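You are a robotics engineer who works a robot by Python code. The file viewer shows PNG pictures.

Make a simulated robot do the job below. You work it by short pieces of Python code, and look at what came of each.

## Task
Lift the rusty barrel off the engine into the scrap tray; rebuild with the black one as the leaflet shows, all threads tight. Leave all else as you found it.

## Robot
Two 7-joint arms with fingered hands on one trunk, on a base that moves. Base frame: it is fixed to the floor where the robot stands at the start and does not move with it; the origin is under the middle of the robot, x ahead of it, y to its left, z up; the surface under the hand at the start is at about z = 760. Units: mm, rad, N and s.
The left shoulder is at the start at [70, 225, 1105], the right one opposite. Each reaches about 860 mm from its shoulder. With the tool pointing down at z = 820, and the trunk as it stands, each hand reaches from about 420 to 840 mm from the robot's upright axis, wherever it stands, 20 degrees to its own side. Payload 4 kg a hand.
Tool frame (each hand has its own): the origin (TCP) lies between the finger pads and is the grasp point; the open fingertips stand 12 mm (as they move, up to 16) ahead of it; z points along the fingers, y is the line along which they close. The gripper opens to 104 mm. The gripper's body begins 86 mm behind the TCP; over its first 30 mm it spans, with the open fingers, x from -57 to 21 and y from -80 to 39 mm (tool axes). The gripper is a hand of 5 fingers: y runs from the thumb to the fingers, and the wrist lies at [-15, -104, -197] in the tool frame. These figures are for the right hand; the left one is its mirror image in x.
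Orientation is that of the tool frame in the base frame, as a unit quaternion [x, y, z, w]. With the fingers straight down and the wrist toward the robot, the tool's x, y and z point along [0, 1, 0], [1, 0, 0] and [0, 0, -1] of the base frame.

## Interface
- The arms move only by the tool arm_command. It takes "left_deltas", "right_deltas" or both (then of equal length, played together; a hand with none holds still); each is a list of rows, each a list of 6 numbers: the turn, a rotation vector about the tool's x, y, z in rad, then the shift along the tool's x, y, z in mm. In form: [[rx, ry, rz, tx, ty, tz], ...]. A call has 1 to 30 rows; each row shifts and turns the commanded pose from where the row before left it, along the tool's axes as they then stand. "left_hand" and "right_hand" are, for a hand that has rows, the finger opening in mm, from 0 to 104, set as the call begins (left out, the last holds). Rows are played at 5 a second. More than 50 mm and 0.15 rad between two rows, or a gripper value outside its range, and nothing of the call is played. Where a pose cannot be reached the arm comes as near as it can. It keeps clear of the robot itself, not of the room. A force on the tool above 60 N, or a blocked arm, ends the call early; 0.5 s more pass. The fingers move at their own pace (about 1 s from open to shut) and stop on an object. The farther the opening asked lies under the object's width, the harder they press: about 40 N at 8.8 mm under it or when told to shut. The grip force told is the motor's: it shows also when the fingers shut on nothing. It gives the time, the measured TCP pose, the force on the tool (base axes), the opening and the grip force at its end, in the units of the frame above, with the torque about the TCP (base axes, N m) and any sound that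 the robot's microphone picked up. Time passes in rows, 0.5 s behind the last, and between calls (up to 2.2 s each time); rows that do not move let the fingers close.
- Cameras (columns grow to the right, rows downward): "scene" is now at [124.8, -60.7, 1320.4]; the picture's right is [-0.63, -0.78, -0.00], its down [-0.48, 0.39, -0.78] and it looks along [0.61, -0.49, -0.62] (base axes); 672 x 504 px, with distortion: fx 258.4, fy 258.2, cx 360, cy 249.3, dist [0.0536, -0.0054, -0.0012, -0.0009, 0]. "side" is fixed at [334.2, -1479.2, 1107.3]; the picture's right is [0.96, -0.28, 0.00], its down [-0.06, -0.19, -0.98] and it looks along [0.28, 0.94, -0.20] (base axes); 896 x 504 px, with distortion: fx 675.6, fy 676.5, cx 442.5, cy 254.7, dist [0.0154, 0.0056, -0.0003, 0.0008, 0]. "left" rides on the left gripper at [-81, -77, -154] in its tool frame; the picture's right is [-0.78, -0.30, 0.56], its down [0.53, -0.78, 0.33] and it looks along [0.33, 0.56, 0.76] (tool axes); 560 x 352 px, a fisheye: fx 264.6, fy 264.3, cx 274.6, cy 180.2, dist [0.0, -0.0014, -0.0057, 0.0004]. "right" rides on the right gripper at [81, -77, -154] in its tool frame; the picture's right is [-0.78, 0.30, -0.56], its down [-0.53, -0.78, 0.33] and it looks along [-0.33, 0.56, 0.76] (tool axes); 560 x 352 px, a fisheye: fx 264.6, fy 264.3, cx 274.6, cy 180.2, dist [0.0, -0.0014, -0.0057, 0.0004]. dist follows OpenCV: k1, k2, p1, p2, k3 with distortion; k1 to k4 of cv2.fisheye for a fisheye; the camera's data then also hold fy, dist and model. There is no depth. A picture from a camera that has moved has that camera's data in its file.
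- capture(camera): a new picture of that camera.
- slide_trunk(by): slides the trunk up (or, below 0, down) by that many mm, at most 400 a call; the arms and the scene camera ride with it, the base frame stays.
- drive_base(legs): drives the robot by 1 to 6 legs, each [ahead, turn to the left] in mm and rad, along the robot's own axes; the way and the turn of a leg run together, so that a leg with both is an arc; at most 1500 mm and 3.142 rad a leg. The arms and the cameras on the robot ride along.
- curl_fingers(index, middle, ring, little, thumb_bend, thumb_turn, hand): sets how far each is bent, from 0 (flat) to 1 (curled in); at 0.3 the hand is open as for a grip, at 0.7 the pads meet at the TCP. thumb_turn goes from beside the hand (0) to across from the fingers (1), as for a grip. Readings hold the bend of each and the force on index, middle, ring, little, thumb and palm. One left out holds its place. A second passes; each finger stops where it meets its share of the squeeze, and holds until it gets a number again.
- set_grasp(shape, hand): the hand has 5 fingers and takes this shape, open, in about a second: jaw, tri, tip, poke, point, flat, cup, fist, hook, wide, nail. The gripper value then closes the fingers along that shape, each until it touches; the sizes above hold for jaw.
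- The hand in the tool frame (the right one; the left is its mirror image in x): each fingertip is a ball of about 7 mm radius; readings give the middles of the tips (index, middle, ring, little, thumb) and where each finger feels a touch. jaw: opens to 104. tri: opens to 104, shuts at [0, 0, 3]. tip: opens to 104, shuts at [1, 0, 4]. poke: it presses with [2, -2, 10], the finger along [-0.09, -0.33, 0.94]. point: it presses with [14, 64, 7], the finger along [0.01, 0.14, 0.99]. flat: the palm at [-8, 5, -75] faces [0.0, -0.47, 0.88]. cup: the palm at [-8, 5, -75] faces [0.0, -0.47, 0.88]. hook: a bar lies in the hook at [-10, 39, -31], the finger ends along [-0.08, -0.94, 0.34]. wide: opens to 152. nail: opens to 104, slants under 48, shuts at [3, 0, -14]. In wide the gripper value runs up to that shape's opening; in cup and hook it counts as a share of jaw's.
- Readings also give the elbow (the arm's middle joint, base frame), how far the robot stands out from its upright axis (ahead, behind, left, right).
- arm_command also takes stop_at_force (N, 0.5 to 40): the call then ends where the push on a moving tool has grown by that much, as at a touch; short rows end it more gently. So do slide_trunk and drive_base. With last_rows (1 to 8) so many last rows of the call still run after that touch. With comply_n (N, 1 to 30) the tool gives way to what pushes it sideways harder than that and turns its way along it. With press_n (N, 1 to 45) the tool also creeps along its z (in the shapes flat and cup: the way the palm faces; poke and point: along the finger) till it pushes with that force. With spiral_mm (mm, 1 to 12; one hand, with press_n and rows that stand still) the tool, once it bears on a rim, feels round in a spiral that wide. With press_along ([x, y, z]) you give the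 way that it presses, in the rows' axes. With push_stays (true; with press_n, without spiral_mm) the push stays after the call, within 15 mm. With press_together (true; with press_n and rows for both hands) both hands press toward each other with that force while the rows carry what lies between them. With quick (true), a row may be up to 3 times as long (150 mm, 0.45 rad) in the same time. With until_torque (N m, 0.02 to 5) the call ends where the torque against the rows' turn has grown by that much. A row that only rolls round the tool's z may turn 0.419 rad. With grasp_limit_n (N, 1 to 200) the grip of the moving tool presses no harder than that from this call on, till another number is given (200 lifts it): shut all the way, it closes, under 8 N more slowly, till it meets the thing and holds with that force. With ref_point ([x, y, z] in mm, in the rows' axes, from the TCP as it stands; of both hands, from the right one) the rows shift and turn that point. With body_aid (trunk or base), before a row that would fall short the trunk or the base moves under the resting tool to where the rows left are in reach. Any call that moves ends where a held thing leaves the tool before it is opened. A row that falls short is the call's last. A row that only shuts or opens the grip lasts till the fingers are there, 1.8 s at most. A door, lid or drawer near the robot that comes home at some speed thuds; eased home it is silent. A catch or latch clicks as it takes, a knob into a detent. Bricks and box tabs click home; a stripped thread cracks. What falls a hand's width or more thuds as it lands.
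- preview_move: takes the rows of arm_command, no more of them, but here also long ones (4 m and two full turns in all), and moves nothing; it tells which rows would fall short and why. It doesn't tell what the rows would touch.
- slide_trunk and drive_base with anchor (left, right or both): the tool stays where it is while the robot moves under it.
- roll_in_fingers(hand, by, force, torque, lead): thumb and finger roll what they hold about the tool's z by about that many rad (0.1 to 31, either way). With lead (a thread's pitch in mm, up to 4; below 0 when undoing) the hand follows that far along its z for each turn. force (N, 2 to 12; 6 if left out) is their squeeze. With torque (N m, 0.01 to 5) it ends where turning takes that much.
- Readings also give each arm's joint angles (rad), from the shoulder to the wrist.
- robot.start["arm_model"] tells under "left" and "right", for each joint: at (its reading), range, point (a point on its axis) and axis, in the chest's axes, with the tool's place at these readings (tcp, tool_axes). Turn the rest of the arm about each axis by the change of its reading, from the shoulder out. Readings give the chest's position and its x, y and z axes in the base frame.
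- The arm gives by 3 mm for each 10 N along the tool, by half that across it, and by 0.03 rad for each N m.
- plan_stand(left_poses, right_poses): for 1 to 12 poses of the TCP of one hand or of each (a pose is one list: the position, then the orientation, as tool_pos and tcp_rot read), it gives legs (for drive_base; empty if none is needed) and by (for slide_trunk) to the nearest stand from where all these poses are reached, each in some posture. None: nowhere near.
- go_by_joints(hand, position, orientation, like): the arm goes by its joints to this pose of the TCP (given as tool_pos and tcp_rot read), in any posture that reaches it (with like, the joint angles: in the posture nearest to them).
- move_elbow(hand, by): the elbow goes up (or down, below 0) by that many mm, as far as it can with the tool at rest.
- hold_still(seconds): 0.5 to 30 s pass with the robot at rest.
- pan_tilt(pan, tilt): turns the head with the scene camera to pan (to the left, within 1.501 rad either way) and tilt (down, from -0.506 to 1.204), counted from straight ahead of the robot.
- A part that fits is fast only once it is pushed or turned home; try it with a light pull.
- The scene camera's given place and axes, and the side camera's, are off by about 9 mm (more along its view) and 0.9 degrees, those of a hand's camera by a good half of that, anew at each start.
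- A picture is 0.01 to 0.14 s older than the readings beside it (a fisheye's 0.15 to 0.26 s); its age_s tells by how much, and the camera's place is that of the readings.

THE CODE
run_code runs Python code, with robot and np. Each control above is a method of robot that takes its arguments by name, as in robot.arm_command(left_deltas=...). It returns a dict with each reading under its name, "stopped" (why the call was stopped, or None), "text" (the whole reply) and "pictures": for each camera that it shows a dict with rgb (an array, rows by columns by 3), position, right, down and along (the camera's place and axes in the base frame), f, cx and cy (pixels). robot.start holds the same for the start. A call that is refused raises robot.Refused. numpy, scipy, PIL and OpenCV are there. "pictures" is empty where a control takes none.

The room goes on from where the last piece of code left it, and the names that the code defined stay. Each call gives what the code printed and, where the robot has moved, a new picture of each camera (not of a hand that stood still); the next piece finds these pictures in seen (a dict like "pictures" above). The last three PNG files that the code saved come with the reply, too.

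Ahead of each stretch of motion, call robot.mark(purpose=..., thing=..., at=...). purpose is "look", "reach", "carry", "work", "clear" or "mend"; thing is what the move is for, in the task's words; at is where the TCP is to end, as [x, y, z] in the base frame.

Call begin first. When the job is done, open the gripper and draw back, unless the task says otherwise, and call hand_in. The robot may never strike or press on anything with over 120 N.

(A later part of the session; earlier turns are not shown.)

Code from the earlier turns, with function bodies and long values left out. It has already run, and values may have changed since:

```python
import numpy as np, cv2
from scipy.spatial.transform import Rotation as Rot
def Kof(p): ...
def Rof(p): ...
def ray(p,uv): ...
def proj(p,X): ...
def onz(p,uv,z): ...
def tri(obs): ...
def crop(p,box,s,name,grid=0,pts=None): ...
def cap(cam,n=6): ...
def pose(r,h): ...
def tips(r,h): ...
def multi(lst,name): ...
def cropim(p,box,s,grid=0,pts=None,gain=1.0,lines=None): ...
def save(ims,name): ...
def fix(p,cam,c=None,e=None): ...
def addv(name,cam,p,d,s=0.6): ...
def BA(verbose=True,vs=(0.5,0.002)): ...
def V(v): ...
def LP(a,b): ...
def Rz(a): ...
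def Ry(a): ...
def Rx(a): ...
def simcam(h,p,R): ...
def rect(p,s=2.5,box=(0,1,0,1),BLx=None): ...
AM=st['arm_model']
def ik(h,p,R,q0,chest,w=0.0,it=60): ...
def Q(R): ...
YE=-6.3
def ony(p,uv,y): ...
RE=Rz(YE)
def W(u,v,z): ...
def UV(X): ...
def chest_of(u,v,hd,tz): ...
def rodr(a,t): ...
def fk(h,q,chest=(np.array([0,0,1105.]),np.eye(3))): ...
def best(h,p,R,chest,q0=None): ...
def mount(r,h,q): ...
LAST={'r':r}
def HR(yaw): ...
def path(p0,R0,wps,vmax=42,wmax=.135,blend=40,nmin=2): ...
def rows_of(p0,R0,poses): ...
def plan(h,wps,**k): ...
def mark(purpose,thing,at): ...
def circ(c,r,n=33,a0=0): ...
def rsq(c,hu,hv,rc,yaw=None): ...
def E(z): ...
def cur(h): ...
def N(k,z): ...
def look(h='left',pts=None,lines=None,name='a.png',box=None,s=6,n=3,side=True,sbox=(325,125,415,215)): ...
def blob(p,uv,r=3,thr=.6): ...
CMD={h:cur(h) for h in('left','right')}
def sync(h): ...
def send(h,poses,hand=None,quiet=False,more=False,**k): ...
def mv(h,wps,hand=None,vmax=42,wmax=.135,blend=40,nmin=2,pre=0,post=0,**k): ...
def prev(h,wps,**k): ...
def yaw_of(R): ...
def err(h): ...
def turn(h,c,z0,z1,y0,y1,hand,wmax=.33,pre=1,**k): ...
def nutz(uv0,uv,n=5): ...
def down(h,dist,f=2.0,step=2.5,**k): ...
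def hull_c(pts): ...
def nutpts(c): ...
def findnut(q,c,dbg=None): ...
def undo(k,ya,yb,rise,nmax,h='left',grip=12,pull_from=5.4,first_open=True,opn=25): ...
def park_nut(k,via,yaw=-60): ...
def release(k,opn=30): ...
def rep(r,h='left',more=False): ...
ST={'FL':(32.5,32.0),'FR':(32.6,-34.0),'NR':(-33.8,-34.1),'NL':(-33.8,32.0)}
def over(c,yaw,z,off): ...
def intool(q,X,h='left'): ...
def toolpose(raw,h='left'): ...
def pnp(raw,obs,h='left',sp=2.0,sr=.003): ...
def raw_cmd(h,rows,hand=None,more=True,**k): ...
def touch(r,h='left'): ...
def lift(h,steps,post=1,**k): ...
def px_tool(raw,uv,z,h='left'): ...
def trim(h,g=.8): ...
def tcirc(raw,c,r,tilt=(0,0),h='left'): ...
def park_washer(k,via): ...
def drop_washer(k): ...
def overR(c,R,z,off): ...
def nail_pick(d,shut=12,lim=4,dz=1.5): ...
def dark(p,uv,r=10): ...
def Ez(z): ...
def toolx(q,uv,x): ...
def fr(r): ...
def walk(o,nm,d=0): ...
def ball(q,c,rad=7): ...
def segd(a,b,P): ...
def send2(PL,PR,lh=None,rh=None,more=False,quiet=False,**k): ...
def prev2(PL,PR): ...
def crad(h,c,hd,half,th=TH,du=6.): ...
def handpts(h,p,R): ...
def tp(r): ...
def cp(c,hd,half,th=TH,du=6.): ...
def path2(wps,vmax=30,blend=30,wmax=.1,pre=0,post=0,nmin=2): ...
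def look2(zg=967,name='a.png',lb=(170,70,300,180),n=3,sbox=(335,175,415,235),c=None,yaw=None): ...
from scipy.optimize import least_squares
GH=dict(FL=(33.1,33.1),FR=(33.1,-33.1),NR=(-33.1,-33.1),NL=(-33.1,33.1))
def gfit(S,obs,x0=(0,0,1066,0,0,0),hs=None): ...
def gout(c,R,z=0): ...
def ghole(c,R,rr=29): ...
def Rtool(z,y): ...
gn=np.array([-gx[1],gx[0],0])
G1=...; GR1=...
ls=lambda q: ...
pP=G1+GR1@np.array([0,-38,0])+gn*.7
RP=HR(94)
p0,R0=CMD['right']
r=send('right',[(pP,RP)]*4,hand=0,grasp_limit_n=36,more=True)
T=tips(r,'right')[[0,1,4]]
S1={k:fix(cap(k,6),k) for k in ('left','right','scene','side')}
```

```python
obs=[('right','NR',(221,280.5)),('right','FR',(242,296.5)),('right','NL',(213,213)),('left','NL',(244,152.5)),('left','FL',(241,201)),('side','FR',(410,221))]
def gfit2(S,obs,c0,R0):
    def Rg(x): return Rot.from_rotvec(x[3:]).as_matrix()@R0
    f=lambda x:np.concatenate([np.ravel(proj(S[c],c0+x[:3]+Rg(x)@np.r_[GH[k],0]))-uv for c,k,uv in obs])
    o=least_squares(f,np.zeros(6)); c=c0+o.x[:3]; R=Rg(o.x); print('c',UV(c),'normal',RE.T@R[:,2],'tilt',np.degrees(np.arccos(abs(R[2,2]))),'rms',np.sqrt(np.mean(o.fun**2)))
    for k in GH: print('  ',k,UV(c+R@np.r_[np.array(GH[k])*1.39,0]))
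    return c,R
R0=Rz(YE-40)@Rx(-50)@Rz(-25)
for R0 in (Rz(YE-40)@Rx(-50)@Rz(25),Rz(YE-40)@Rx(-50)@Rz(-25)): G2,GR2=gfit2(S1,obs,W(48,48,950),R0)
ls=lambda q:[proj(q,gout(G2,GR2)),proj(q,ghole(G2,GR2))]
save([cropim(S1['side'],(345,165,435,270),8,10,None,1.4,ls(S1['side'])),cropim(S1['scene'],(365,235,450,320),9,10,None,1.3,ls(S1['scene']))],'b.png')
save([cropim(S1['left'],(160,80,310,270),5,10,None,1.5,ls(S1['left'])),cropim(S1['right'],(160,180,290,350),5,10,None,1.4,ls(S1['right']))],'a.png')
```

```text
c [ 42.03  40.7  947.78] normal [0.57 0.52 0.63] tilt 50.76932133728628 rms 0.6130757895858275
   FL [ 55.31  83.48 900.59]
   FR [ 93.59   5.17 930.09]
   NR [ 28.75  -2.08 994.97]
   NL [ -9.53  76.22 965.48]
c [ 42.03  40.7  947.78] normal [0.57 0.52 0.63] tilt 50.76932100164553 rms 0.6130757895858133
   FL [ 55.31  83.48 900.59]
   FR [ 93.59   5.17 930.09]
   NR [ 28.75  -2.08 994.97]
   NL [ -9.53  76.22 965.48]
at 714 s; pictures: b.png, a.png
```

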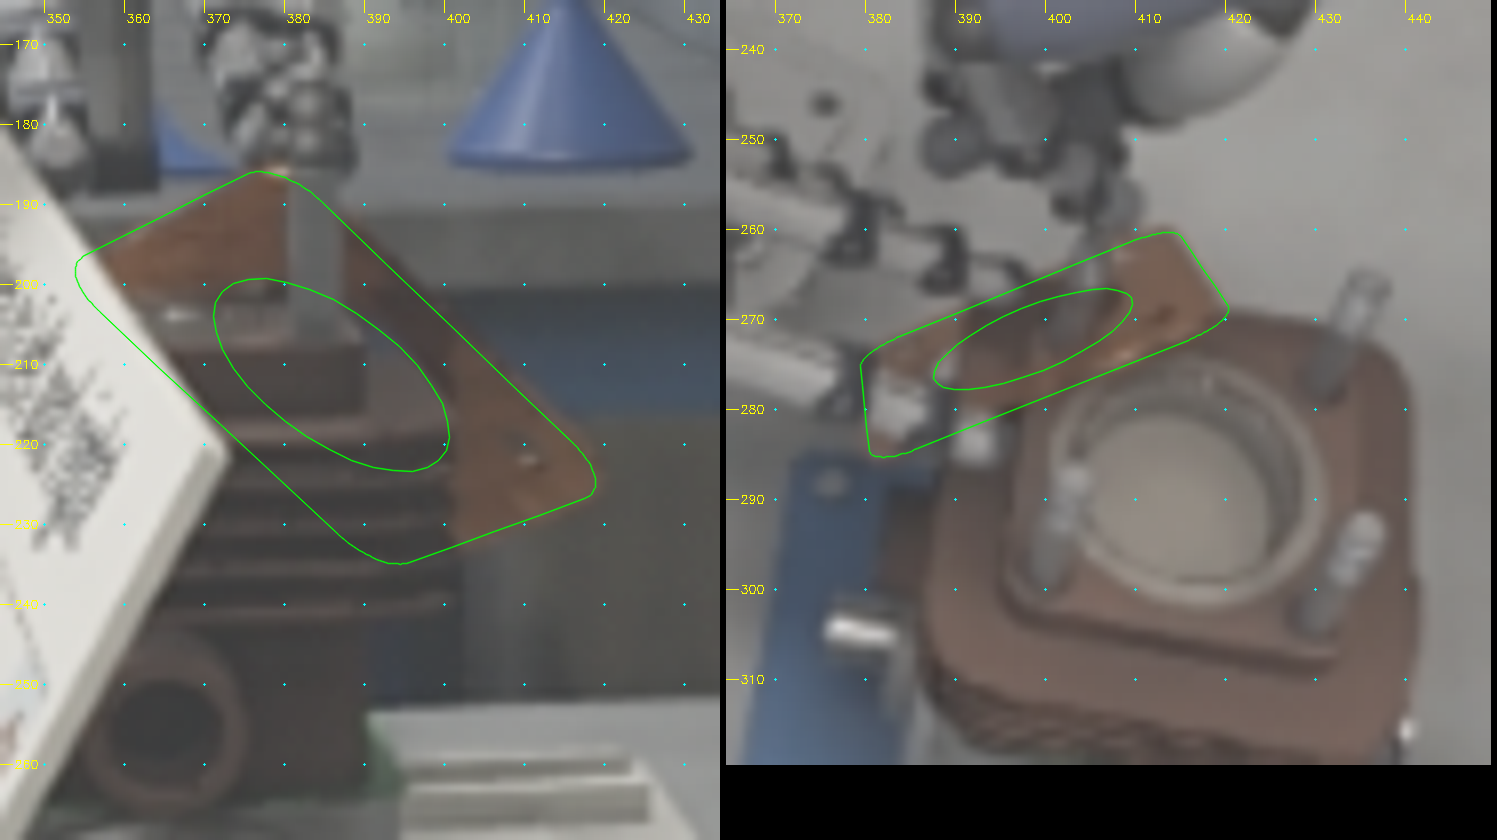

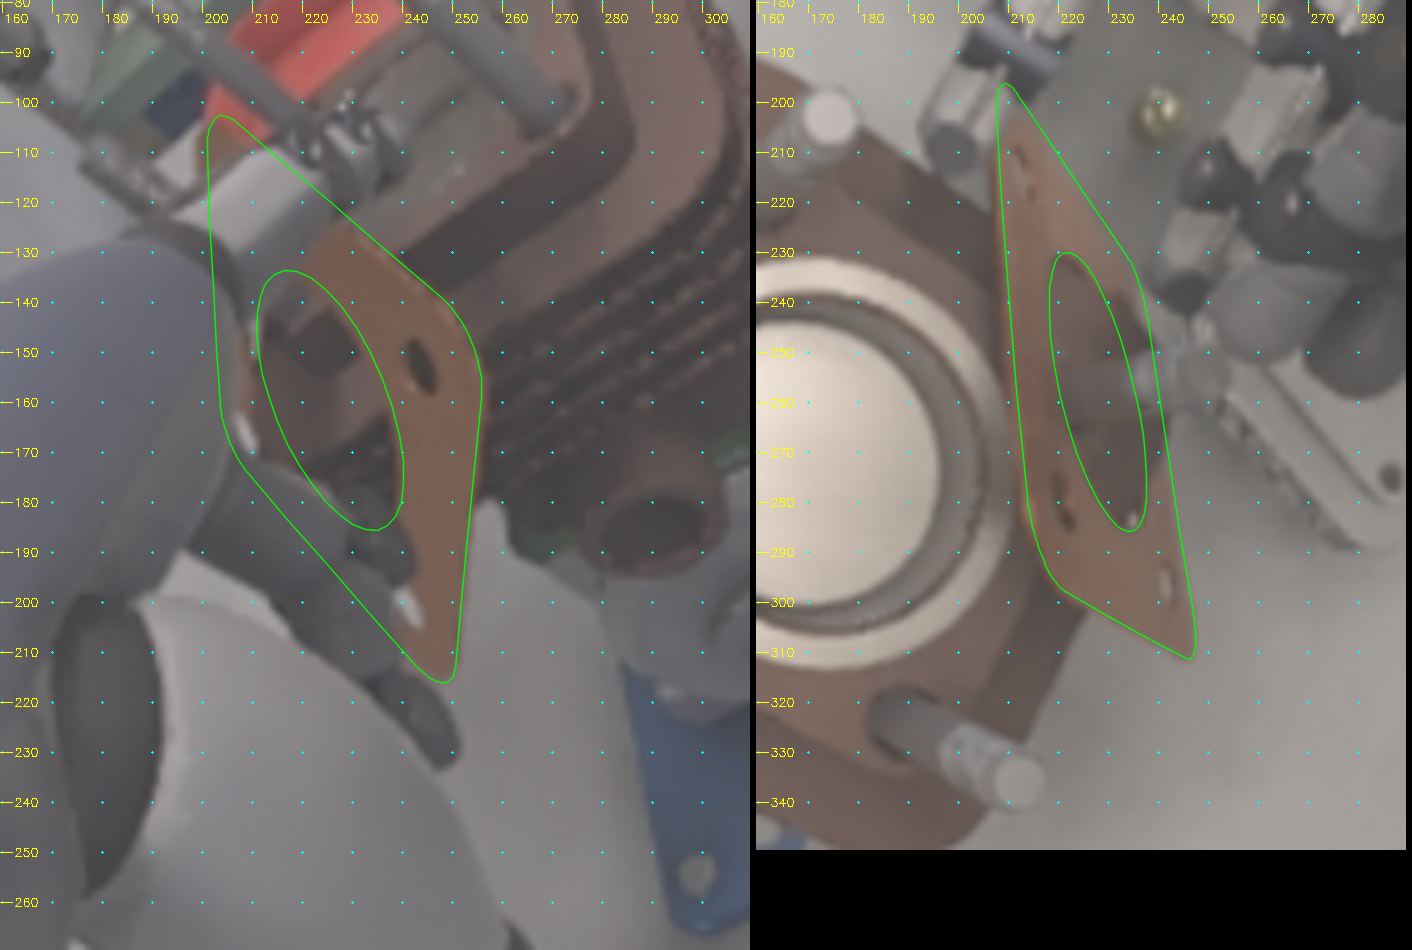

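```python
def sd_box(P,hw,rc,z0,z1):
    q=np.abs(np.array([UV(p)[:2] for p in P])-[-.6,-1])-(hw-rc); d2=np.linalg.norm(np.maximum(q,0),axis=1)+np.minimum(q.max(1),0)-rc
    dz=np.maximum(z0-P[:,2],P[:,2]-z1); return np.hypot(np.maximum(d2,0),np.maximum(dz,0))+np.minimum(np.maximum(d2,dz),0)
def sd_engine(P):
    P=np.atleast_2d(P); d=[sd_box(P,60,20,912,952),sd_box(P,43,10,760,965),sd_box(P,50,12,760,878)]
    for v in ST.values():
        c=W(*v,0); d.append(np.hypot(np.linalg.norm(P[:,:2]-c[:2],axis=1),np.maximum(P[:,2]-1019.5,0))-5)
    return np.min(d,0)
def sd_leaf(P):
    o=[]
    for p in np.atleast_2d(P):
        u,v,z=UV(p); dv=max(v+142,-570-v,0)
        d1=segd(np.array([-37.,1026]),np.array([-200.,765]),np.array([[u,z]]))
        d2=segd(np.array([-75.,945]),np.array([15.,765]),np.array([[u,z]]))
        o.append(np.hypot(min(d1,d2),dv))
    return np.array(o)
def tipmodel(h,gap=24):
    s=1 if h=='right' else -1; g=gap/2+7
    M=np.array([[1,g,4,7],[2,g+11,-10,9],[4,g*.6+30,-36,10],[7,32,-75,12],[-10,30,-36,11],[-28,28,-40,11],[-42,22,-48,10],[-25,-4,-62,9],[-38,-6,-68,9],[-45,25,-78,13],[0,-g,2,7],[2,-g-7,-20,10],[5,-g*.6-18,-52,13],[10,-29,-85,17],[-15,-20,-110,35],[-15,-60,-150,36],[-15,-104,-197,38],[81,-77,-154,26],[45,-85,-160,15]],float)
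    M[:,0]*=s; return M
r=LAST['r']; CH=(np.array(r['chest position']),np.array(r['chest axes']).T); qn=np.array(r['right_joint angles'])
gN=GR2[:,2]*np.sign(GR2[2,2]); HFR=G2+GR2@np.r_[GH['FR'],0]; print(UV(HFR))
sdn=-(np.array([0,0,1.])-gN*gN[2]); sdn/=np.linalg.norm(sdn); hh=np.cross(gN,sdn); hh*=np.sign((RE.T@hh)[1]); print(RE.T@sdn,RE.T@hh)
for psi in (40,50,60,70,80):
  for lean in (0,11):
    z=np.cos(np.radians(psi))*sdn+np.sin(np.radians(psi))*hh; R_=np.c_[np.cross(gN,z),gN,z]@Rx(-lean); p_=HFR-R_@[.5,0,3.3]
    M=tipmodel('right'); P=p_+M[:,:3]@R_.T; de=sd_engine(P)-M[:,3]; dl=sd_leaf(P)-M[:,3]
    m,q_,pts=best('right',p_,R_,CH,qn)
    print(psi,lean,'eng %.0f (%d) leaf %.0f (%d)'%(de.min(),de.argmin(),dl.min(),dl.argmin()),'m %.2f'%m,np.round(q_,1),None if pts is None else (np.round(UV(pts[3])),np.round(UV(pts[5])),round(sd_leaf(np.linspace(pts[3],pts[5],12)).min()),round(sd_leaf(np.linspace(pts[1],pts[3],12)).min())))
```

```text
[ 79.13  15.14 935.05]
[ 0.47  0.42 -0.77] [-0.67  0.74  0.  ]
40 0 eng -10 (12) leaf -2 (17) m 0.82 [ 0.3  0.4 -0.4  1.4  2.  -1.  -1.1] (array([-249., -283., 1038.]), array([  46., -205.,  980.]), 7, 186)
40 11 eng -16 (12) leaf -3 (17) m 0.72 [ 0.2  0.3 -0.3  1.3  2.1 -1.  -1.3] (array([-274., -254., 1020.]), array([  23., -204.,  943.]), 11, 197)
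50 0 eng -2 (12) leaf 18 (17) m 0.76 [ 0.3  0.4 -0.4  1.2  2.1 -1.2 -1.1] (array([-222., -263., 1040.]), array([  74., -210.,  960.]), 4, 164)
50 11 eng -9 (12) leaf 14 (17) m 0.68 [ 0.3  0.3 -0.3  1.1  2.2 -1.2 -1.3] (array([-245., -241., 1024.]), array([  48., -209.,  925.]), 11, 175)
60 0 eng 2 (11) leaf 45 (17) m 0.64 [ 0.5  0.3 -0.5  0.9  2.2 -1.4 -1.2] (array([-186., -249., 1052.]), array([ 100., -211.,  936.]), 2, 140)
60 11 eng -2 (11) leaf 38 (17) m 0.62 [ 0.4  0.2 -0.3  0.9  2.2 -1.4 -1.2] (array([-211., -228., 1033.]), array([  71., -209.,  904.]), 12, 151)
70 0 eng 3 (10) leaf 74 (17) m 0.43 [ 0.6  0.2 -0.7  0.5  2.4 -1.6 -1.3] (array([-137., -224., 1078.]), array([ 124., -206.,  911.]), 0, 113)
70 11 eng -0 (11) leaf 64 (17) m 0.45 [ 0.5  0.2 -0.5  0.6  2.4 -1.6 -1.3] (array([-166., -216., 1055.]), array([  92., -205.,  882.]), 12, 125)
80 0 eng 3 (10) leaf 104 (17) m -1.00 [ 0.8  0.   0.4  0.1  1.3 -1.9 -1.3] None
80 11 eng 1 (10) leaf 88 (16) m -1.00 [ 0.7  0.   0.2  0.1  1.7 -1.9 -1.3] None
at 714 s; pictures: none, as the robot has not moved
```

```python
HFL=G2+GR2@np.r_[GH['FL'],0]; print(UV(HFL))
ql0=np.array(r['left_joint angles'])
for psi in (-15,0,15,30):
  for lean in (0,-8):
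    z=-np.cos(np.radians(psi))*hh+np.sin(np.radians(psi))*sdn; R_=np.c_[np.cross(gN,z),gN,z]@Rx(lean); p_=HFL-R_@[-.5,0,3.3]
    M=tipmodel('left',12); P=p_+M[:,:3]@R_.T; de=sd_engine(P)-M[:,3]
    prt=np.array([segd(W(0,40,895),W(0,76,895),p[None])-18 for p in P])-M[:,3]
    for q0_ in (ql0,[.3,.5,-.3,1.3,0,1.3,.7]):
        m,q_,pts=best('left',p_,R_,CH,q0_)
        print(psi,lean,'eng %.0f (%d) port %.0f (%d) zmin %.0f'%(de.min(),de.argmin(),prt.min(),prt.argmin(),(P[:,2]-M[:,3]).min()),'m %.2f'%m,np.round(q_,1),None if pts is None else (np.round(UV(pts[3])),np.round(UV(pts[5]))))
q=S1['left']; print(UV(onz(q,(289,186),895)),UV(tri([(S1['left'],(289,187)),(S1['scene'],(379,293))])[0]))
```

```text
[ 51.58  71.48 913.83]
-15 0 eng 3 (10) port -3 (12) zmin 758 m 0.20 [-0.  -0.2 -0.   0.9  2.7 -1.3 -1.8] (array([-332.,  230., 1003.]), array([-104.,  186.,  796.]))
-15 0 eng 3 (10) port -3 (12) zmin 758 m 0.64 [ 0.3  0.2 -1.2  0.9  0.8  1.4  0.7] (array([-247.,  355., 1014.]), array([-104.,  186.,  796.]))
-15 -8 eng 2 (10) port -9 (12) zmin 745 m 0.14 [ 0.  -0.3  0.1  0.8  2.7 -1.4 -1.9] (array([-318.,  211., 1008.]), array([-111.,  159.,  782.]))
-15 -8 eng 2 (10) port -9 (12) zmin 745 m 0.52 [ 0.2  0.1 -1.1  0.8  0.8  1.5  0.8] (array([-255.,  318., 1007.]), array([-111.,  159.,  782.]))
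0 0 eng 3 (10) port -9 (12) zmin 798 m 0.17 [-0.2 -0.2 -0.1  1.2  2.7 -0.9 -2. ] (array([-389.,  219., 1009.]), array([-136.,  173.,  836.]))
0 0 eng 3 (10) port -9 (12) zmin 798 m 0.76 [ 0.3  0.4 -1.3  1.2  1.2  1.2  0.3] (array([-251.,  393., 1023.]), array([-136.,  173.,  836.]))
0 -8 eng 2 (10) port -16 (12) zmin 781 m 0.09 [-0.2 -0.3  0.   1.1  2.8 -1.1 -2.1] (array([-377.,  197., 1014.]), array([-140.,  146.,  819.]))
0 -8 eng 2 (10) port -16 (12) zmin 781 m 0.65 [ 0.2  0.2 -1.3  1.1  1.1  1.4  0.3] (array([-264.,  357., 1010.]), array([-140.,  146.,  819.]))
15 0 eng 3 (10) port -9 (12) zmin 839 m 0.79 [ 0.2  0.4 -1.4  1.4  1.5  1.2 -0.1] (array([-258.,  403., 1024.]), array([-158.,  148.,  876.]))
15 0 eng 3 (10) port -9 (12) zmin 839 m 0.79 [ 0.2  0.4 -1.4  1.4  1.5  1.2 -0.1] (array([-258.,  403., 1024.]), array([-158.,  148.,  876.]))
15 -8 eng 2 (10) port -16 (12) zmin 818 m 0.69 [ 0.2  0.3 -1.3  1.3  1.4  1.3 -0.1] (array([-272.,  370., 1011.]), array([-161.,  124.,  856.]))
15 -8 eng 2 (10) port -16 (12) zmin 818 m 0.69 [ 0.2  0.3 -1.3  1.3  1.4  1.3 -0.1] (array([-272.,  370., 1011.]), array([-161.,  124.,  856.]))
30 0 eng 1 (11) port -3 (12) zmin 877 m 0.76 [ 0.2  0.4 -1.3  1.6  1.7  1.3 -0.5] (array([-269.,  391., 1018.]), array([-171.,  115.,  915.]))
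30 0 eng 1 (11) port -3 (12) zmin 877 m 0.76 [ 0.2  0.4 -1.3  1.6  1.7  1.3 -0.5] (array([-269.,  391., 1018.]), array([-171.,  115.,  915.]))
30 -8 eng -1 (11) port -8 (12) zmin 854 m 0.66 [ 0.2  0.3 -1.3  1.4  1.5  1.3 -0.4] (array([-280.,  361., 1008.]), array([-173.,   94.,  892.]))
30 -8 eng -1 (11) port -8 (12) zmin 854 m 0.66 [ 0.2  0.3 -1.3  1.4  1.5  1.3 -0.4] (array([-280.,  361., 1008.]), array([-173.,   94.,  892.]))
[  2.12  70.15 895.  ] [ -2.73  80.15 905.3 ]
at 714 s; pictures: none, as the robot has not moved
```

```python
def onv(q,uv,v):
    d_=RE.T@ray(q,uv); o=UV(q['position']); return o+d_*(v-o[1])/d_[1]
print(onv(S1['side'],(365,256),-76),onv(S1['side'],(375,256),-76))
for v in (70,75,80): print(onv(S1['left'],(289,187),v),onv(S1['left'],(303,183),v))
def sd_port(P):
    Q=np.array([UV(p) for p in np.atleast_2d(P)]); rr=np.hypot(Q[:,0]+.6,Q[:,2]-896)-16; ax=np.abs(Q[:,1]+1)-73
    return np.hypot(np.maximum(rr,0),np.maximum(ax,0))+np.minimum(np.maximum(rr,ax),0)
for psi in (-15,-8,0,30,40):
  for lean in (0,8,16):
    z=-np.cos(np.radians(psi))*hh+np.sin(np.radians(psi))*sdn; R_=np.c_[np.cross(gN,z),gN,z]@Rx(lean); p_=HFL-R_@[-.5,0,3.3]
    M=tipmodel('left',8); P=p_+M[:,:3]@R_.T; de=sd_engine(P)-M[:,3]; prt=sd_port(P)-M[:,3]
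    print(psi,lean,'eng %.0f (%d) port %.0f (%d) zmin %.0f'%(de.min(),de.argmin(),prt.min(),prt.argmin(),(P[:,2]-M[:,3]).min()),np.round(UV(P[16])))
```

```text
[ -2.02 -76.   896.52] [ 13.29 -76.   895.95]
[  3.16  70.   893.44] [-10.92  70.   887.87]
[  0.23  75.   899.27] [-13.43  75.   893.87]
[ -2.69  80.   905.11] [-15.94  80.   899.87]
-15 0 eng 3 (10) port 6 (11) zmin 758 [-104.  186.  796.]
-15 8 eng 4 (10) port 9 (11) zmin 774 [-94. 212. 812.]
-15 16 eng 6 (10) port 12 (11) zmin 792 [-81. 234. 830.]
-8 0 eng 3 (10) port 4 (11) zmin 777 [-119.  181.  815.]
-8 8 eng 4 (10) port 7 (11) zmin 793 [-110.  206.  831.]
-8 16 eng 5 (10) port 11 (11) zmin 812 [-98. 229. 850.]
0 0 eng 3 (10) port 3 (11) zmin 798 [-135.  173.  836.]
0 8 eng 4 (10) port 6 (11) zmin 816 [-127.  197.  854.]
0 16 eng 5 (10) port 9 (11) zmin 836 [-115.  219.  874.]
30 0 eng 2 (11) port 1 (12) zmin 877 [-170.  115.  915.]
30 8 eng 3 (10) port 4 (11) zmin 900 [-164.  136.  938.]
30 16 eng 3 (10) port 7 (11) zmin 902 [-153.  155.  961.]
40 0 eng -1 (11) port 4 (11) zmin 900 [-173.   89.  939.]
40 8 eng 1 (11) port 6 (11) zmin 901 [-166.  108.  963.]
40 16 eng 2 (10) port 9 (11) zmin 902 [-156.  126.  986.]
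at 714 s; pictures: none, as the robot has not moved
```

```python
import inspect
S1={c:cap(c) for c in ['scene','side','left','right']}
from PIL import Image
ims=[Image.fromarray(S1[c]['rgb']) for c in ['scene','side','left','right']]
Wd=Image.new('RGB',(1568,504+352*1),(0,0,0))
Wd.paste(ims[0],(0,0));Wd.paste(ims[1],(672,0));Wd.paste(ims[2],(0,504));Wd.paste(ims[3],(672,504))
Wd.save('/tmp/all.png')
```

```text
at 714 s; pictures: all.png
```

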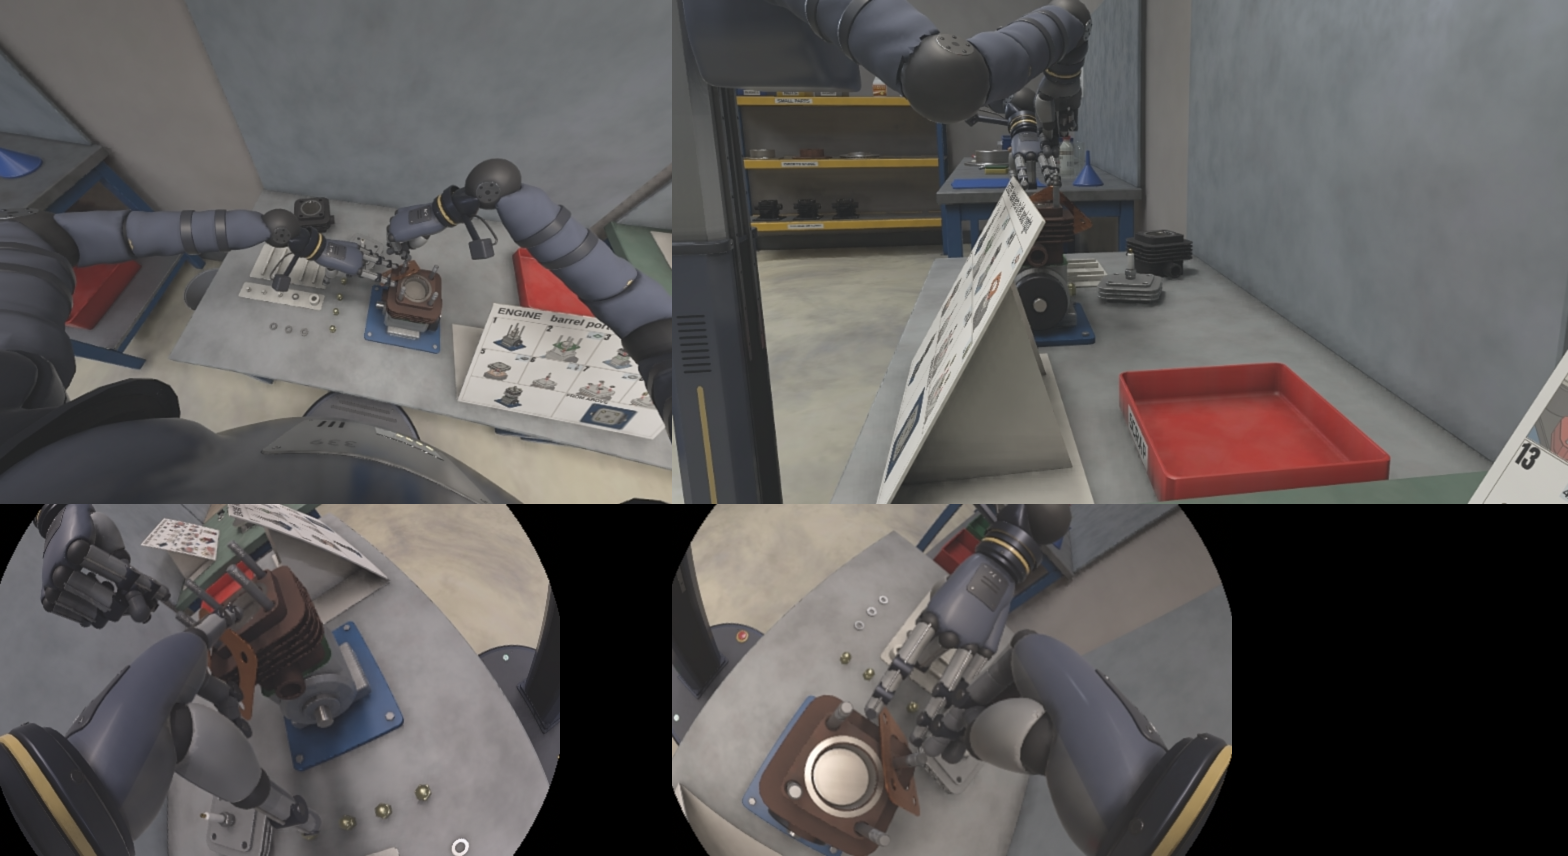

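```python
r=LAST['r']
print(r['left_joint angles'],r['right_joint angles'],r['chest position'])
print(np.array(AM['left']['range']))
print(CH)
print('G2',UV(G2),'gN',RE.T@gN,'HFL',UV(HFL),'hh',RE.T@hh,'sdn',RE.T@sdn)
print({k:v for k,v in GH.items()})
S=S1
ims=[]
for c,box in (('left',(170,70,330,240)),('right',(130,170,300,340))):
    q=fix(S[c],c)
    L=[proj(q,gout(G2,GR2)),proj(q,ghole(G2,GR2))]
    ims.append(cropim(q,box,5,20,proj(q,[HFL,HFR]),1.4,L))
save(ims,'a.png')
```

```text
[1.004, 0.916, -1.538, 1.976, 1.555, -0.602, -0.654] [0.867, 0.524, -0.955, 1.873, 1.382, -1.367, -0.567] [120.7, -274.2, 1326.8]
[[-1.15  2.97]
 [-0.4   2.57]
 [-2.57  2.57]
 [ 0.03  2.51]
 [-2.86  2.86]
 [-2.01  2.01]
 [-3.    3.  ]]
(array([ 120.7, -274.2, 1326.8]), array([[ 0.99,  0.12, -0.  ],
       [-0.12,  0.99,  0.  ],
       [ 0.  , -0.  ,  1.  ]]))
G2 [ 42.03  40.7  947.78] gN [0.57 0.52 0.63] HFL [ 51.58  71.48 913.83] hh [-0.67  0.74  0.  ] sdn [ 0.47  0.42 -0.77]
{'FL': (33.1, 33.1), 'FR': (33.1, -33.1), 'NR': (-33.1, -33.1), 'NL': (-33.1, 33.1)}
at 714 s; pictures: a.png
```

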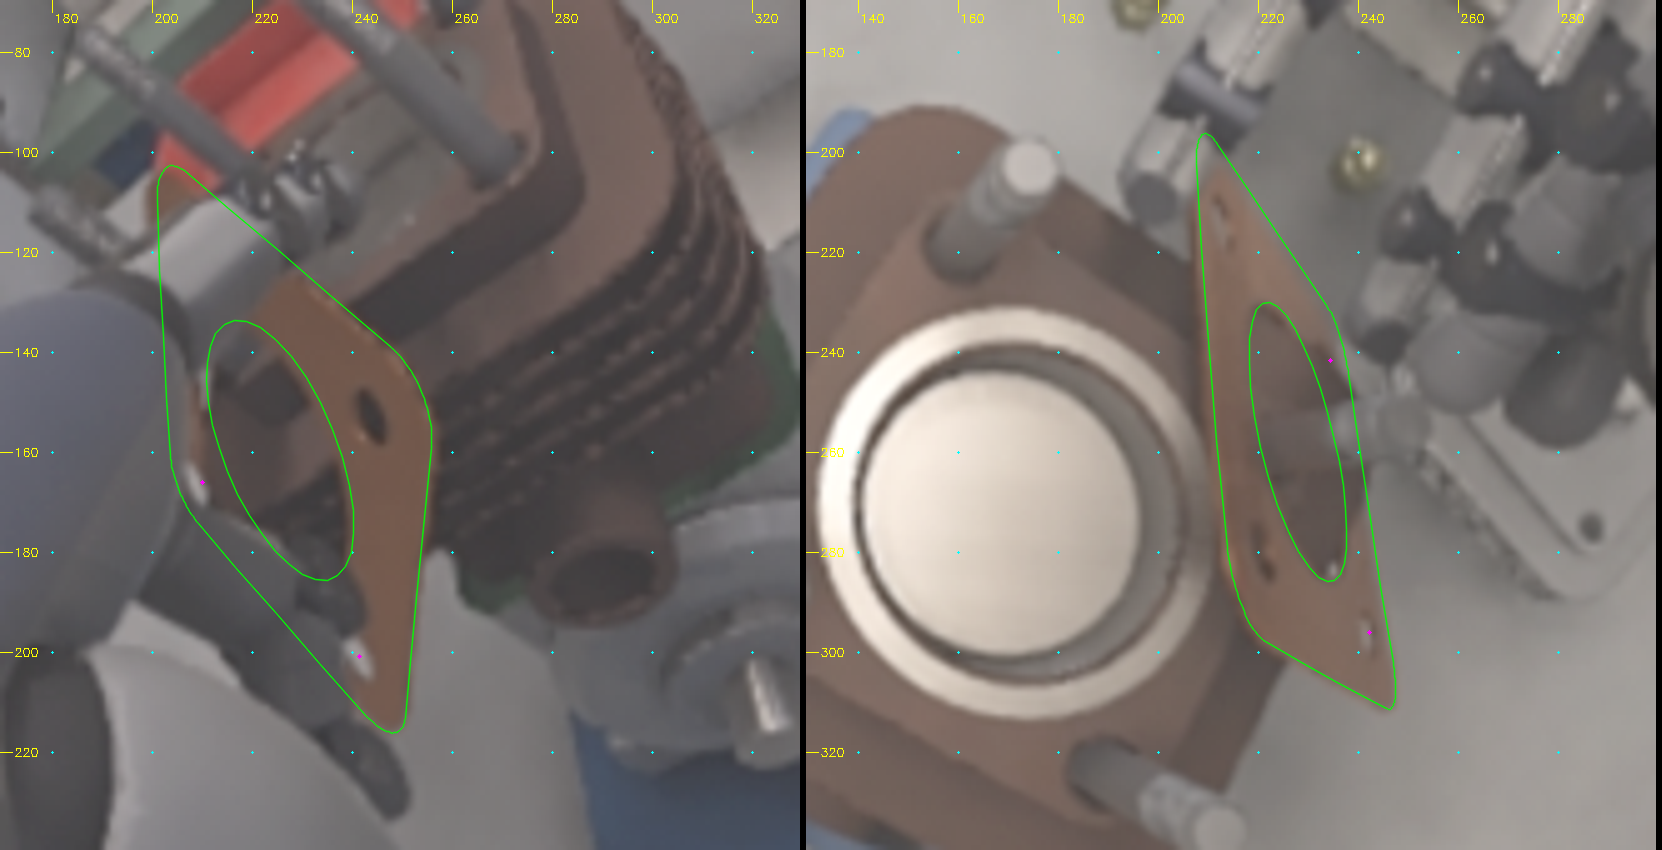

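```python
def holepose(psi,lean,H=None,n=None):
    H=HFL if H is None else H; n=gN if n is None else n
    z=-np.cos(np.radians(psi))*hh+np.sin(np.radians(psi))*sdn
    R=np.c_[np.cross(n,z),n,z]@Rx(lean)
    return H-R@np.array([-.5,0,3.3]),R
PG,RG=holepose(0,8)
print(UV(PG),RE.T@RG)
ppre=PG-RG[:,2]*55
qL=np.array(LAST['r']['left_joint angles'])
pw=W(-20,215,975); Rw=CMD['left'][1]
qw=ik('left',pw,Rw,qL,CH)[0]; print('qw',qw)
m,qp,pts=best('left',ppre,RG,CH,[0.3,0.4,-1.3,1.2,1.2,1.2,0.3]); print(m,qp,[UV(x) for x in pts[[3,5]]])
for t in np.linspace(0,1,11):
    q=qw+(qp-qw)*t; P,R,pts,_=fk('left',q,CH); M=tipmodel('left',24); X=P+M[:,:3]@R.T
    print('%.1f'%t,UV(P),'eng %.0f'%(sd_engine(X)-M[:,3]).min(),'zmin %.0f'%(X[:,2]-M[:,3]).min(),'gask %.0f'%(np.linalg.norm(X[:,None]-gout(G2,GR2)[None],axis=2).min(1)-M[:,3]).min(),'elbow',UV(pts[3]))
# cartesian tracking
q=qw.copy()
for p,R in path(pw,Rw,[(ppre,RG)]):
    q,e1,e2,pts=ik('left',p,R,q,CH); print(q,round(e1,1),round(e2,3))
```

```text
[ 49.89  74.35 913.73] [[ 0.47  0.66  0.58]
 [ 0.42  0.41 -0.81]
 [-0.77  0.63 -0.09]]
qw [ 1.    1.14 -1.49  2.04  1.8  -0.65 -0.92]
0.9599352902723706 [ 0.11  0.56 -1.18  1.46  1.04  1.05  0.36] [array([-294.9 ,  454.72, 1039.8 ]), array([-159.58,  241.4 ,  858.94])]
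0.0 [-20. 215. 975.] eng 125 zmin 963 gask 103 elbow [-201.12  585.47 1243.2 ]
0.1 [  6.45 192.87 958.16] eng 101 zmin 944 gask 81 elbow [-195.72  575.86 1222.16]
0.2 [ 29.46 172.28 944.17] eng 82 zmin 929 gask 67 elbow [-193.55  565.37 1199.97]
0.3 [ 48.36 153.92 933.1 ] eng 69 zmin 916 gask 54 elbow [-194.76  554.04 1177.11]
0.4 [ 62.53 138.41 924.87] eng 65 zmin 906 gask 47 elbow [-199.42  541.91 1154.09]
0.5 [ 71.35 126.25 919.23] eng 61 zmin 899 gask 41 elbow [-207.54  529.01 1131.41]
0.6 [ 74.24 117.75 915.89] eng 59 zmin 895 gask 30 elbow [-219.03  515.4  1109.56]
0.7 [ 70.68 113.01 914.48] eng 50 zmin 893 gask 22 elbow [-233.76  501.11 1089.04]
0.8 [ 60.25 111.87 914.65] eng 44 zmin 872 gask 16 elbow [-251.5   486.21 1070.3 ]
0.9 [ 42.66 113.97 916.09] eng 42 zmin 846 gask 20 elbow [-272.    470.73 1053.76]
1.0 [ 17.77 118.75 918.58] eng 44 zmin 821 gask 32 elbow [-294.9   454.72 1039.8 ]
[ 0.96  1.14 -1.48  2.03  1.85 -0.6  -0.96] 0.0 0.0
[ 0.88  1.15 -1.44  2.    1.99 -0.51 -1.06] 0.0 0.0
[ 0.76  1.15 -1.37  1.97  2.18 -0.44 -1.22] 0.0 0.0
[ 0.61  1.13 -1.25  1.94  2.38 -0.39 -1.41] 0.0 0.0
[ 0.43  1.09 -1.1   1.91  2.56 -0.38 -1.59] 0.0 0.0
[ 0.25  1.03 -0.95  1.88  2.71 -0.39 -1.73] 0.0 0.0
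[ 0.11  0.95 -0.81  1.84  2.81 -0.41 -1.84] 0.0 0.0
[-0.02  0.84 -0.68  1.8   2.84 -0.45 -1.88] 0.0 0.0
[-0.12  0.71 -0.57  1.75  2.84 -0.49 -1.9 ] 0.0 0.0
[-0.19  0.58 -0.48  1.7   2.84 -0.54 -1.91] 0.0 0.0
[-0.25  0.45 -0.4   1.65  2.84 -0.59 -1.92] 0.0 0.0
[-0.28  0.32 -0.34  1.59  2.84 -0.65 -1.93] 0.0 0.0
[-0.31  0.19 -0.28  1.53  2.84 -0.7  -1.94] 0.0 0.0
[-0.32  0.09 -0.23  1.49  2.84 -0.75 -1.94] 0.0 0.0
[-0.33  0.04 -0.21  1.46  2.84 -0.77 -1.94] 0.0 0.0
at 714 s; pictures: none, as the robot has not moved
```

```python
mark('mend','copper head gasket',PG)
PL=path(*CMD['left'],[(W(-18,200,968),Rw)],vmax=25)
PR=path(*CMD['right'],[(W(45,25,1085),HR(100))],vmax=20)
r=send2(PL,PR,rh=40)
r=rep(robot.set_grasp(shape='tip',hand='left'),'left')
r=rep(robot.set_grasp(shape='nail',hand='right'),'right')
PL=path(*CMD['left'],[(W(-35,232,975),Rw)],vmax=12)
PR=path(*CMD['right'],[(W(62,9,1085),HR(108))],vmax=10)
r=send2(PL,PR,lh=22,rh=28,more=True)
qw=np.array(r['left_joint angles']); ppre=PG-RG[:,2]*60
qp=ik('left',ppre,RG,[0.2,0.5,-1.25,1.4,1.1,1.1,0.33],CH)[0]; print(qp)
for t in np.linspace(0,1,11):
    q=qw+(qp-qw)*t; P,R,pts,_=fk('left',q,CH); M=tipmodel('left',24); X=P+M[:,:3]@R.T
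    print('%.1f'%t,UV(P),'eng %.0f'%(sd_engine(X)-M[:,3]).min(),'zmin %.0f'%(X[:,2]-M[:,3]).min(),'gask %.0f'%(np.linalg.norm(X[:,None]-gout(G2,GR2)[None],axis=2).min(1)-M[:,3]).min(),'elbow',UV(pts[3]))
```

```text
t 715.3 left uvz [-19.51 198.66 969.6 ] rpy [ -1.08  -9.81 -85.1 ] F [ 0.78 -0.72 -1.2 ] M [ 0.02 -0.03 -0.01] gap 151.1 grip 0.1 stop: None
t 715.3 right uvz [  45.13   26.01 1084.9 ] rpy [-0.15 -0.21 99.85] F [0.66 1.28 0.4 ] M [ 0.01 -0.02  0.02] gap 10.2 grip 0.1 stop: None
t 716.3 left uvz [-19.49 198.46 969.5 ] rpy [ -1.1   -9.92 -84.98] F [0.35 0.44 0.3 ] M [0.03 0.01 0.01] gap 92.2 grip 0.0 stop: None
t 717.3 right uvz [  45.23   26.02 1084.8 ] rpy [-0.15 -0.21 99.74] F [ 0.44 -0.35 -0.2 ] M [ 0.   -0.02  0.01] gap 94.4 grip 0.1 stop: None
t 718.8 left uvz [-36.26 229.2  973.3 ] rpy [ -1.09  -9.81 -84.99] F [ 0.6   0.97 -0.5 ] M [-0.01  0.01 -0.01] gap 27.8 grip 5.0 stop: None
    ff [0.0, 0.0, 0.0, 0.1, 0.0, 0.0] tips [-1.1, 14.5, 2.1] [-0.4, -19.7, 1.8] q [0.946, 1.203, -1.456, 2.08, 1.81, -0.653, -0.958] elbow [-221.29  594.7  1247.1 ] chest z 1326.9 ['f: [3.491, -0.349]', 'f: [3.491, -2.443]']
t 718.8 right uvz [  63.5     8.11 1087.4 ] rpy [  0.06  -0.25 107.78] F [-0.32 -0.74 -0.6 ] M [-0.03  0.04  0.01] gap 28.3 grip 0.0 stop: None
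    ff [0.0, 0.1, 0.0, 0.1, 0.0, 0.1] tips [2.8, 18.2, -14.7] [2.2, -21.6, -15.3] q [1.002, 0.503, -0.897, 1.674, 1.613, -1.557, -0.887] elbow [ -87.8  -300.96 1178.2 ] chest z 1326.9 ['f: [3.491, -0.349]', 'f: [3.491, -2.443]']
[ 0.16  0.59 -1.26  1.47  1.11  1.09  0.34]
0.0 [-37.19 230.8  974.01] eng 140 zmin 962 gask 121 elbow [-221.3   595.54 1248.28]
0.1 [ -9.09 209.77 956.24] eng 117 zmin 943 gask 96 elbow [-213.76  586.42 1228.17]
0.2 [ 15.59 190.   941.23] eng 99 zmin 926 gask 79 elbow [-209.21  576.24 1206.86]
0.3 [ 36.13 172.01 929.17] eng 85 zmin 912 gask 67 elbow [-207.79  565.03 1184.78]
0.4 [ 51.86 156.26 920.13] eng 78 zmin 902 gask 55 elbow [-209.58  552.85 1162.37]
0.5 [ 62.13 143.18 914.04] eng 73 zmin 894 gask 49 elbow [-214.6   539.74 1140.1 ]
0.6 [ 66.36 133.05 910.71] eng 68 zmin 890 gask 44 elbow [-222.8   525.74 1118.4 ]
0.7 [ 64.06 126.03 909.88] eng 63 zmin 889 gask 34 elbow [-234.07  510.92 1097.72]
0.8 [ 54.84 122.11 911.22] eng 55 zmin 872 gask 27 elbow [-248.24  495.33 1078.47]
0.9 [ 38.46 121.13 914.38] eng 50 zmin 846 gask 29 elbow [-265.09  479.02 1061.04]
1.0 [ 14.86 122.78 919.02] eng 48 zmin 822 gask 36 elbow [-284.34  462.06 1045.78]
at 719 s; pictures: scene, right, left, side
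```

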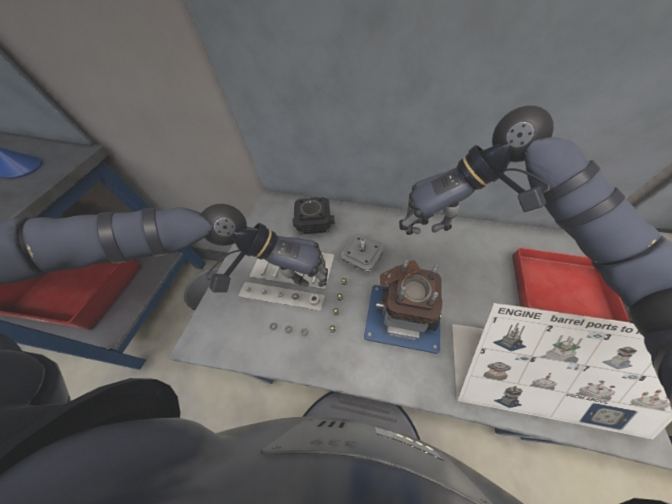

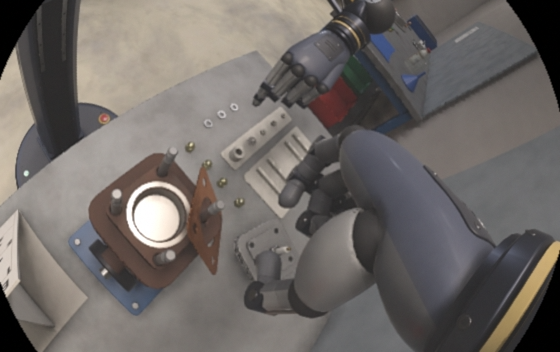

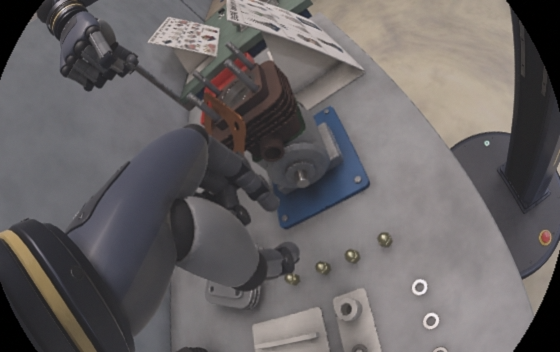

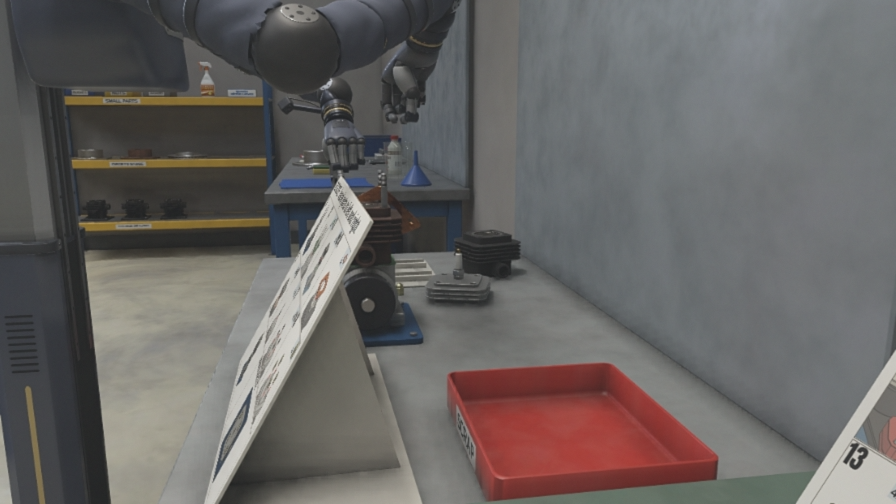

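```python
r=rep(robot.go_by_joints(hand='left',position=[float(x) for x in ppre],orientation=[float(x) for x in Rot.from_matrix(RG).as_quat()],like=[float(x) for x in qp]),'left',True)
sync('left'); sync('right')
print(CMD['left'][0]-ppre, Rot.from_matrix(CMD['left'][1].T@RG).as_rotvec())
S1={c:fix(cap(c),c) for c in ['left','right']}
ims=[]
for c,box in (('left',(200,110,370,280)),('right',(130,140,300,310))):
    q=S1[c]
    L=[proj(q,gout(G2,GR2)),proj(q,ghole(G2,GR2))]
    ims.append(cropim(q,box,5,20,proj(q,np.vstack([[HFL,HFR],tips(r,'left')[[0,4]]])),1.4,L))
save(ims,'a.png')
```

```text
Traceback (most recent call last):
  File "code140", line 1, in <module>
    r=rep(robot.go_by_joints(hand='left',position=[float(x) for x in ppre],orientation=[float(x) for x in Rot.from_matrix(RG).as_quat()],like=[float(x) for x in qp]),'left',True)
          ~~~~~~~~~~~~~~~~~~^^^^^^^^^^^^^^^^^^^^^^^^^^^^^^^^^^^^^^^^^^^^^^^^^^^^^^^^^^^^^^^^^^^^^^^^^^^^^^^^^^^^^^^^^^^^^^^^^^^^^^^^^^^^^^^^^^^^^^^^^^^^^^^^^^^^^^^^^
Refused: it found no way there; nothing moved
at 719 s; pictures: scene, side
```

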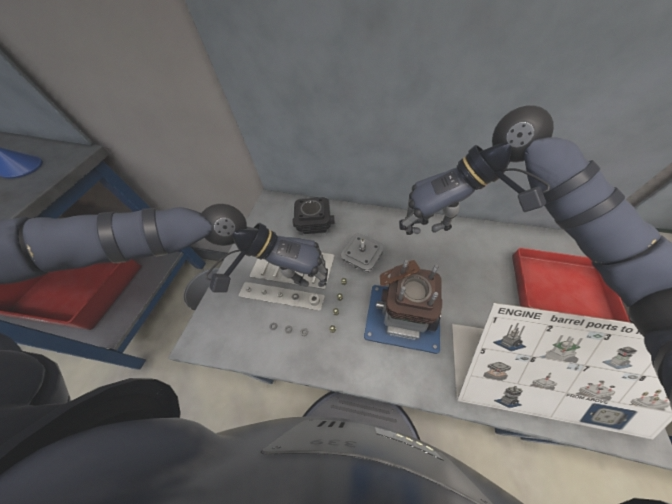

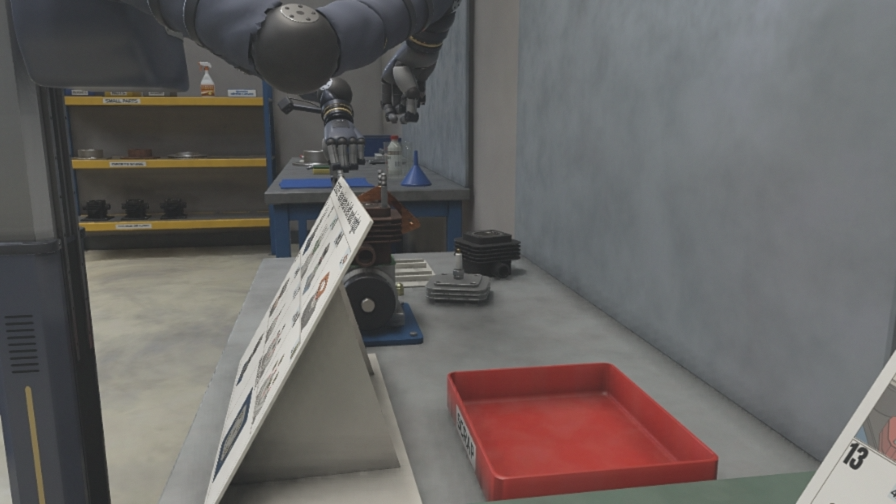

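```python
prev('left',[(ppre,RG),(PG,RG)])
prev('left',[(ppre+[0,0,60],RG)])
prev('left',[(ppre-RG[:,2]*50+[0,0,60],RG)])
# joint path as rows
qs=[qw+(qp-qw)*t for t in np.linspace(0,1,19)[1:]]
ps=[fk('left',q,CH)[:2] for q in qs]
t=robot.preview_move(left_deltas=rows_of(*CMD['left'],ps))['text']; print(t[:700])
```

```text
17 every row is in reach
15 every row is in reach
15 every row is in reach
every row is in reach
left fingertips at the last pose, as now bent (base frame): [[560.0, -268.0, 928.0], [526.0, -226.0, 913.0], [528.0, -214.0, 899.0], [530.0, -205.0, 891.0], [535.0, -278.0, 905.0]]
at 719 s; pictures: scene, side
```

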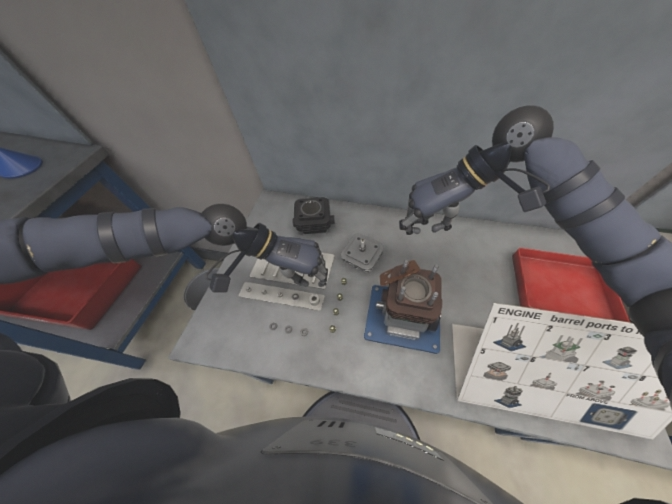

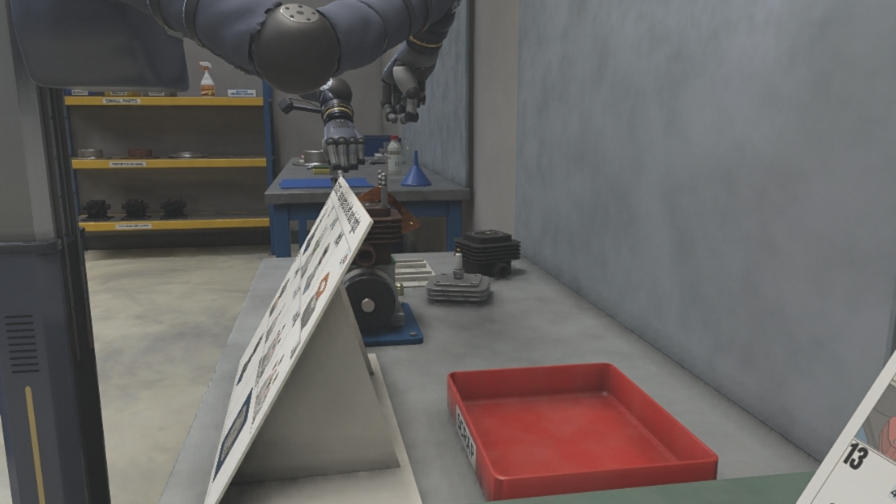

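```python
done=False
for back,up in ((80,25),(100,40),(120,60)):
    pp=PG-RG[:,2]*back+[0,0,up]
    q_=ik('left',pp,RG,qp,CH)[0]
    cl=[]
    for t in np.linspace(0,1,11):
        q=qw+(q_-qw)*t; P,R,pts,_=fk('left',q,CH); M=tipmodel('left',24); X=P+M[:,:3]@R.T
        cl.append([(sd_engine(X)-M[:,3]).min(),(X[:,2]-M[:,3]).min(),(np.linalg.norm(X[:,None]-gout(G2,GR2)[None],axis=2).min(1)-M[:,3]).min()])
    print(back,up,q_,np.min(cl,0))
    try:
        r=rep(robot.go_by_joints(hand='left',position=[float(x) for x in pp],orientation=[float(x) for x in Rot.from_matrix(RG).as_quat()],like=[float(x) for x in q_]),'left',True)
        done=True; break
    except robot.Refused as e: print('refused',e)
if done:
    sync('left'); sync('right')
    print(CMD['left'][0]-pp, Rot.from_matrix(CMD['left'][1].T@RG).as_rotvec())
    S1={c:fix(cap(c),c) for c in ['left','right']}
    ims=[]
    for c,box in (('left',(200,110,370,280)),('right',(130,140,300,310))):
        q=S1[c]
        L=[proj(q,gout(G2,GR2)),proj(q,ghole(G2,GR2))]
        ims.append(cropim(q,box,5,20,proj(q,np.vstack([[HFL,HFR],tips(r,'left')[[0,4]]])),1.4,L))
    save(ims,'a.png')
```

```text
80 25 [ 0.13  0.68 -1.24  1.62  1.13  1.07  0.29] [ 60.52 848.38  36.64]
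refused it found no way there; nothing moved
100 40 [ 0.1   0.75 -1.23  1.71  1.15  1.07  0.27] [ 68.76 865.13  48.66]
refused it found no way there; nothing moved
120 60 [ 0.07  0.84 -1.22  1.82  1.16  1.07  0.24] [ 74.62 886.89  57.47]
refused it found no way there; nothing moved
at 719 s; pictures: scene, side
```

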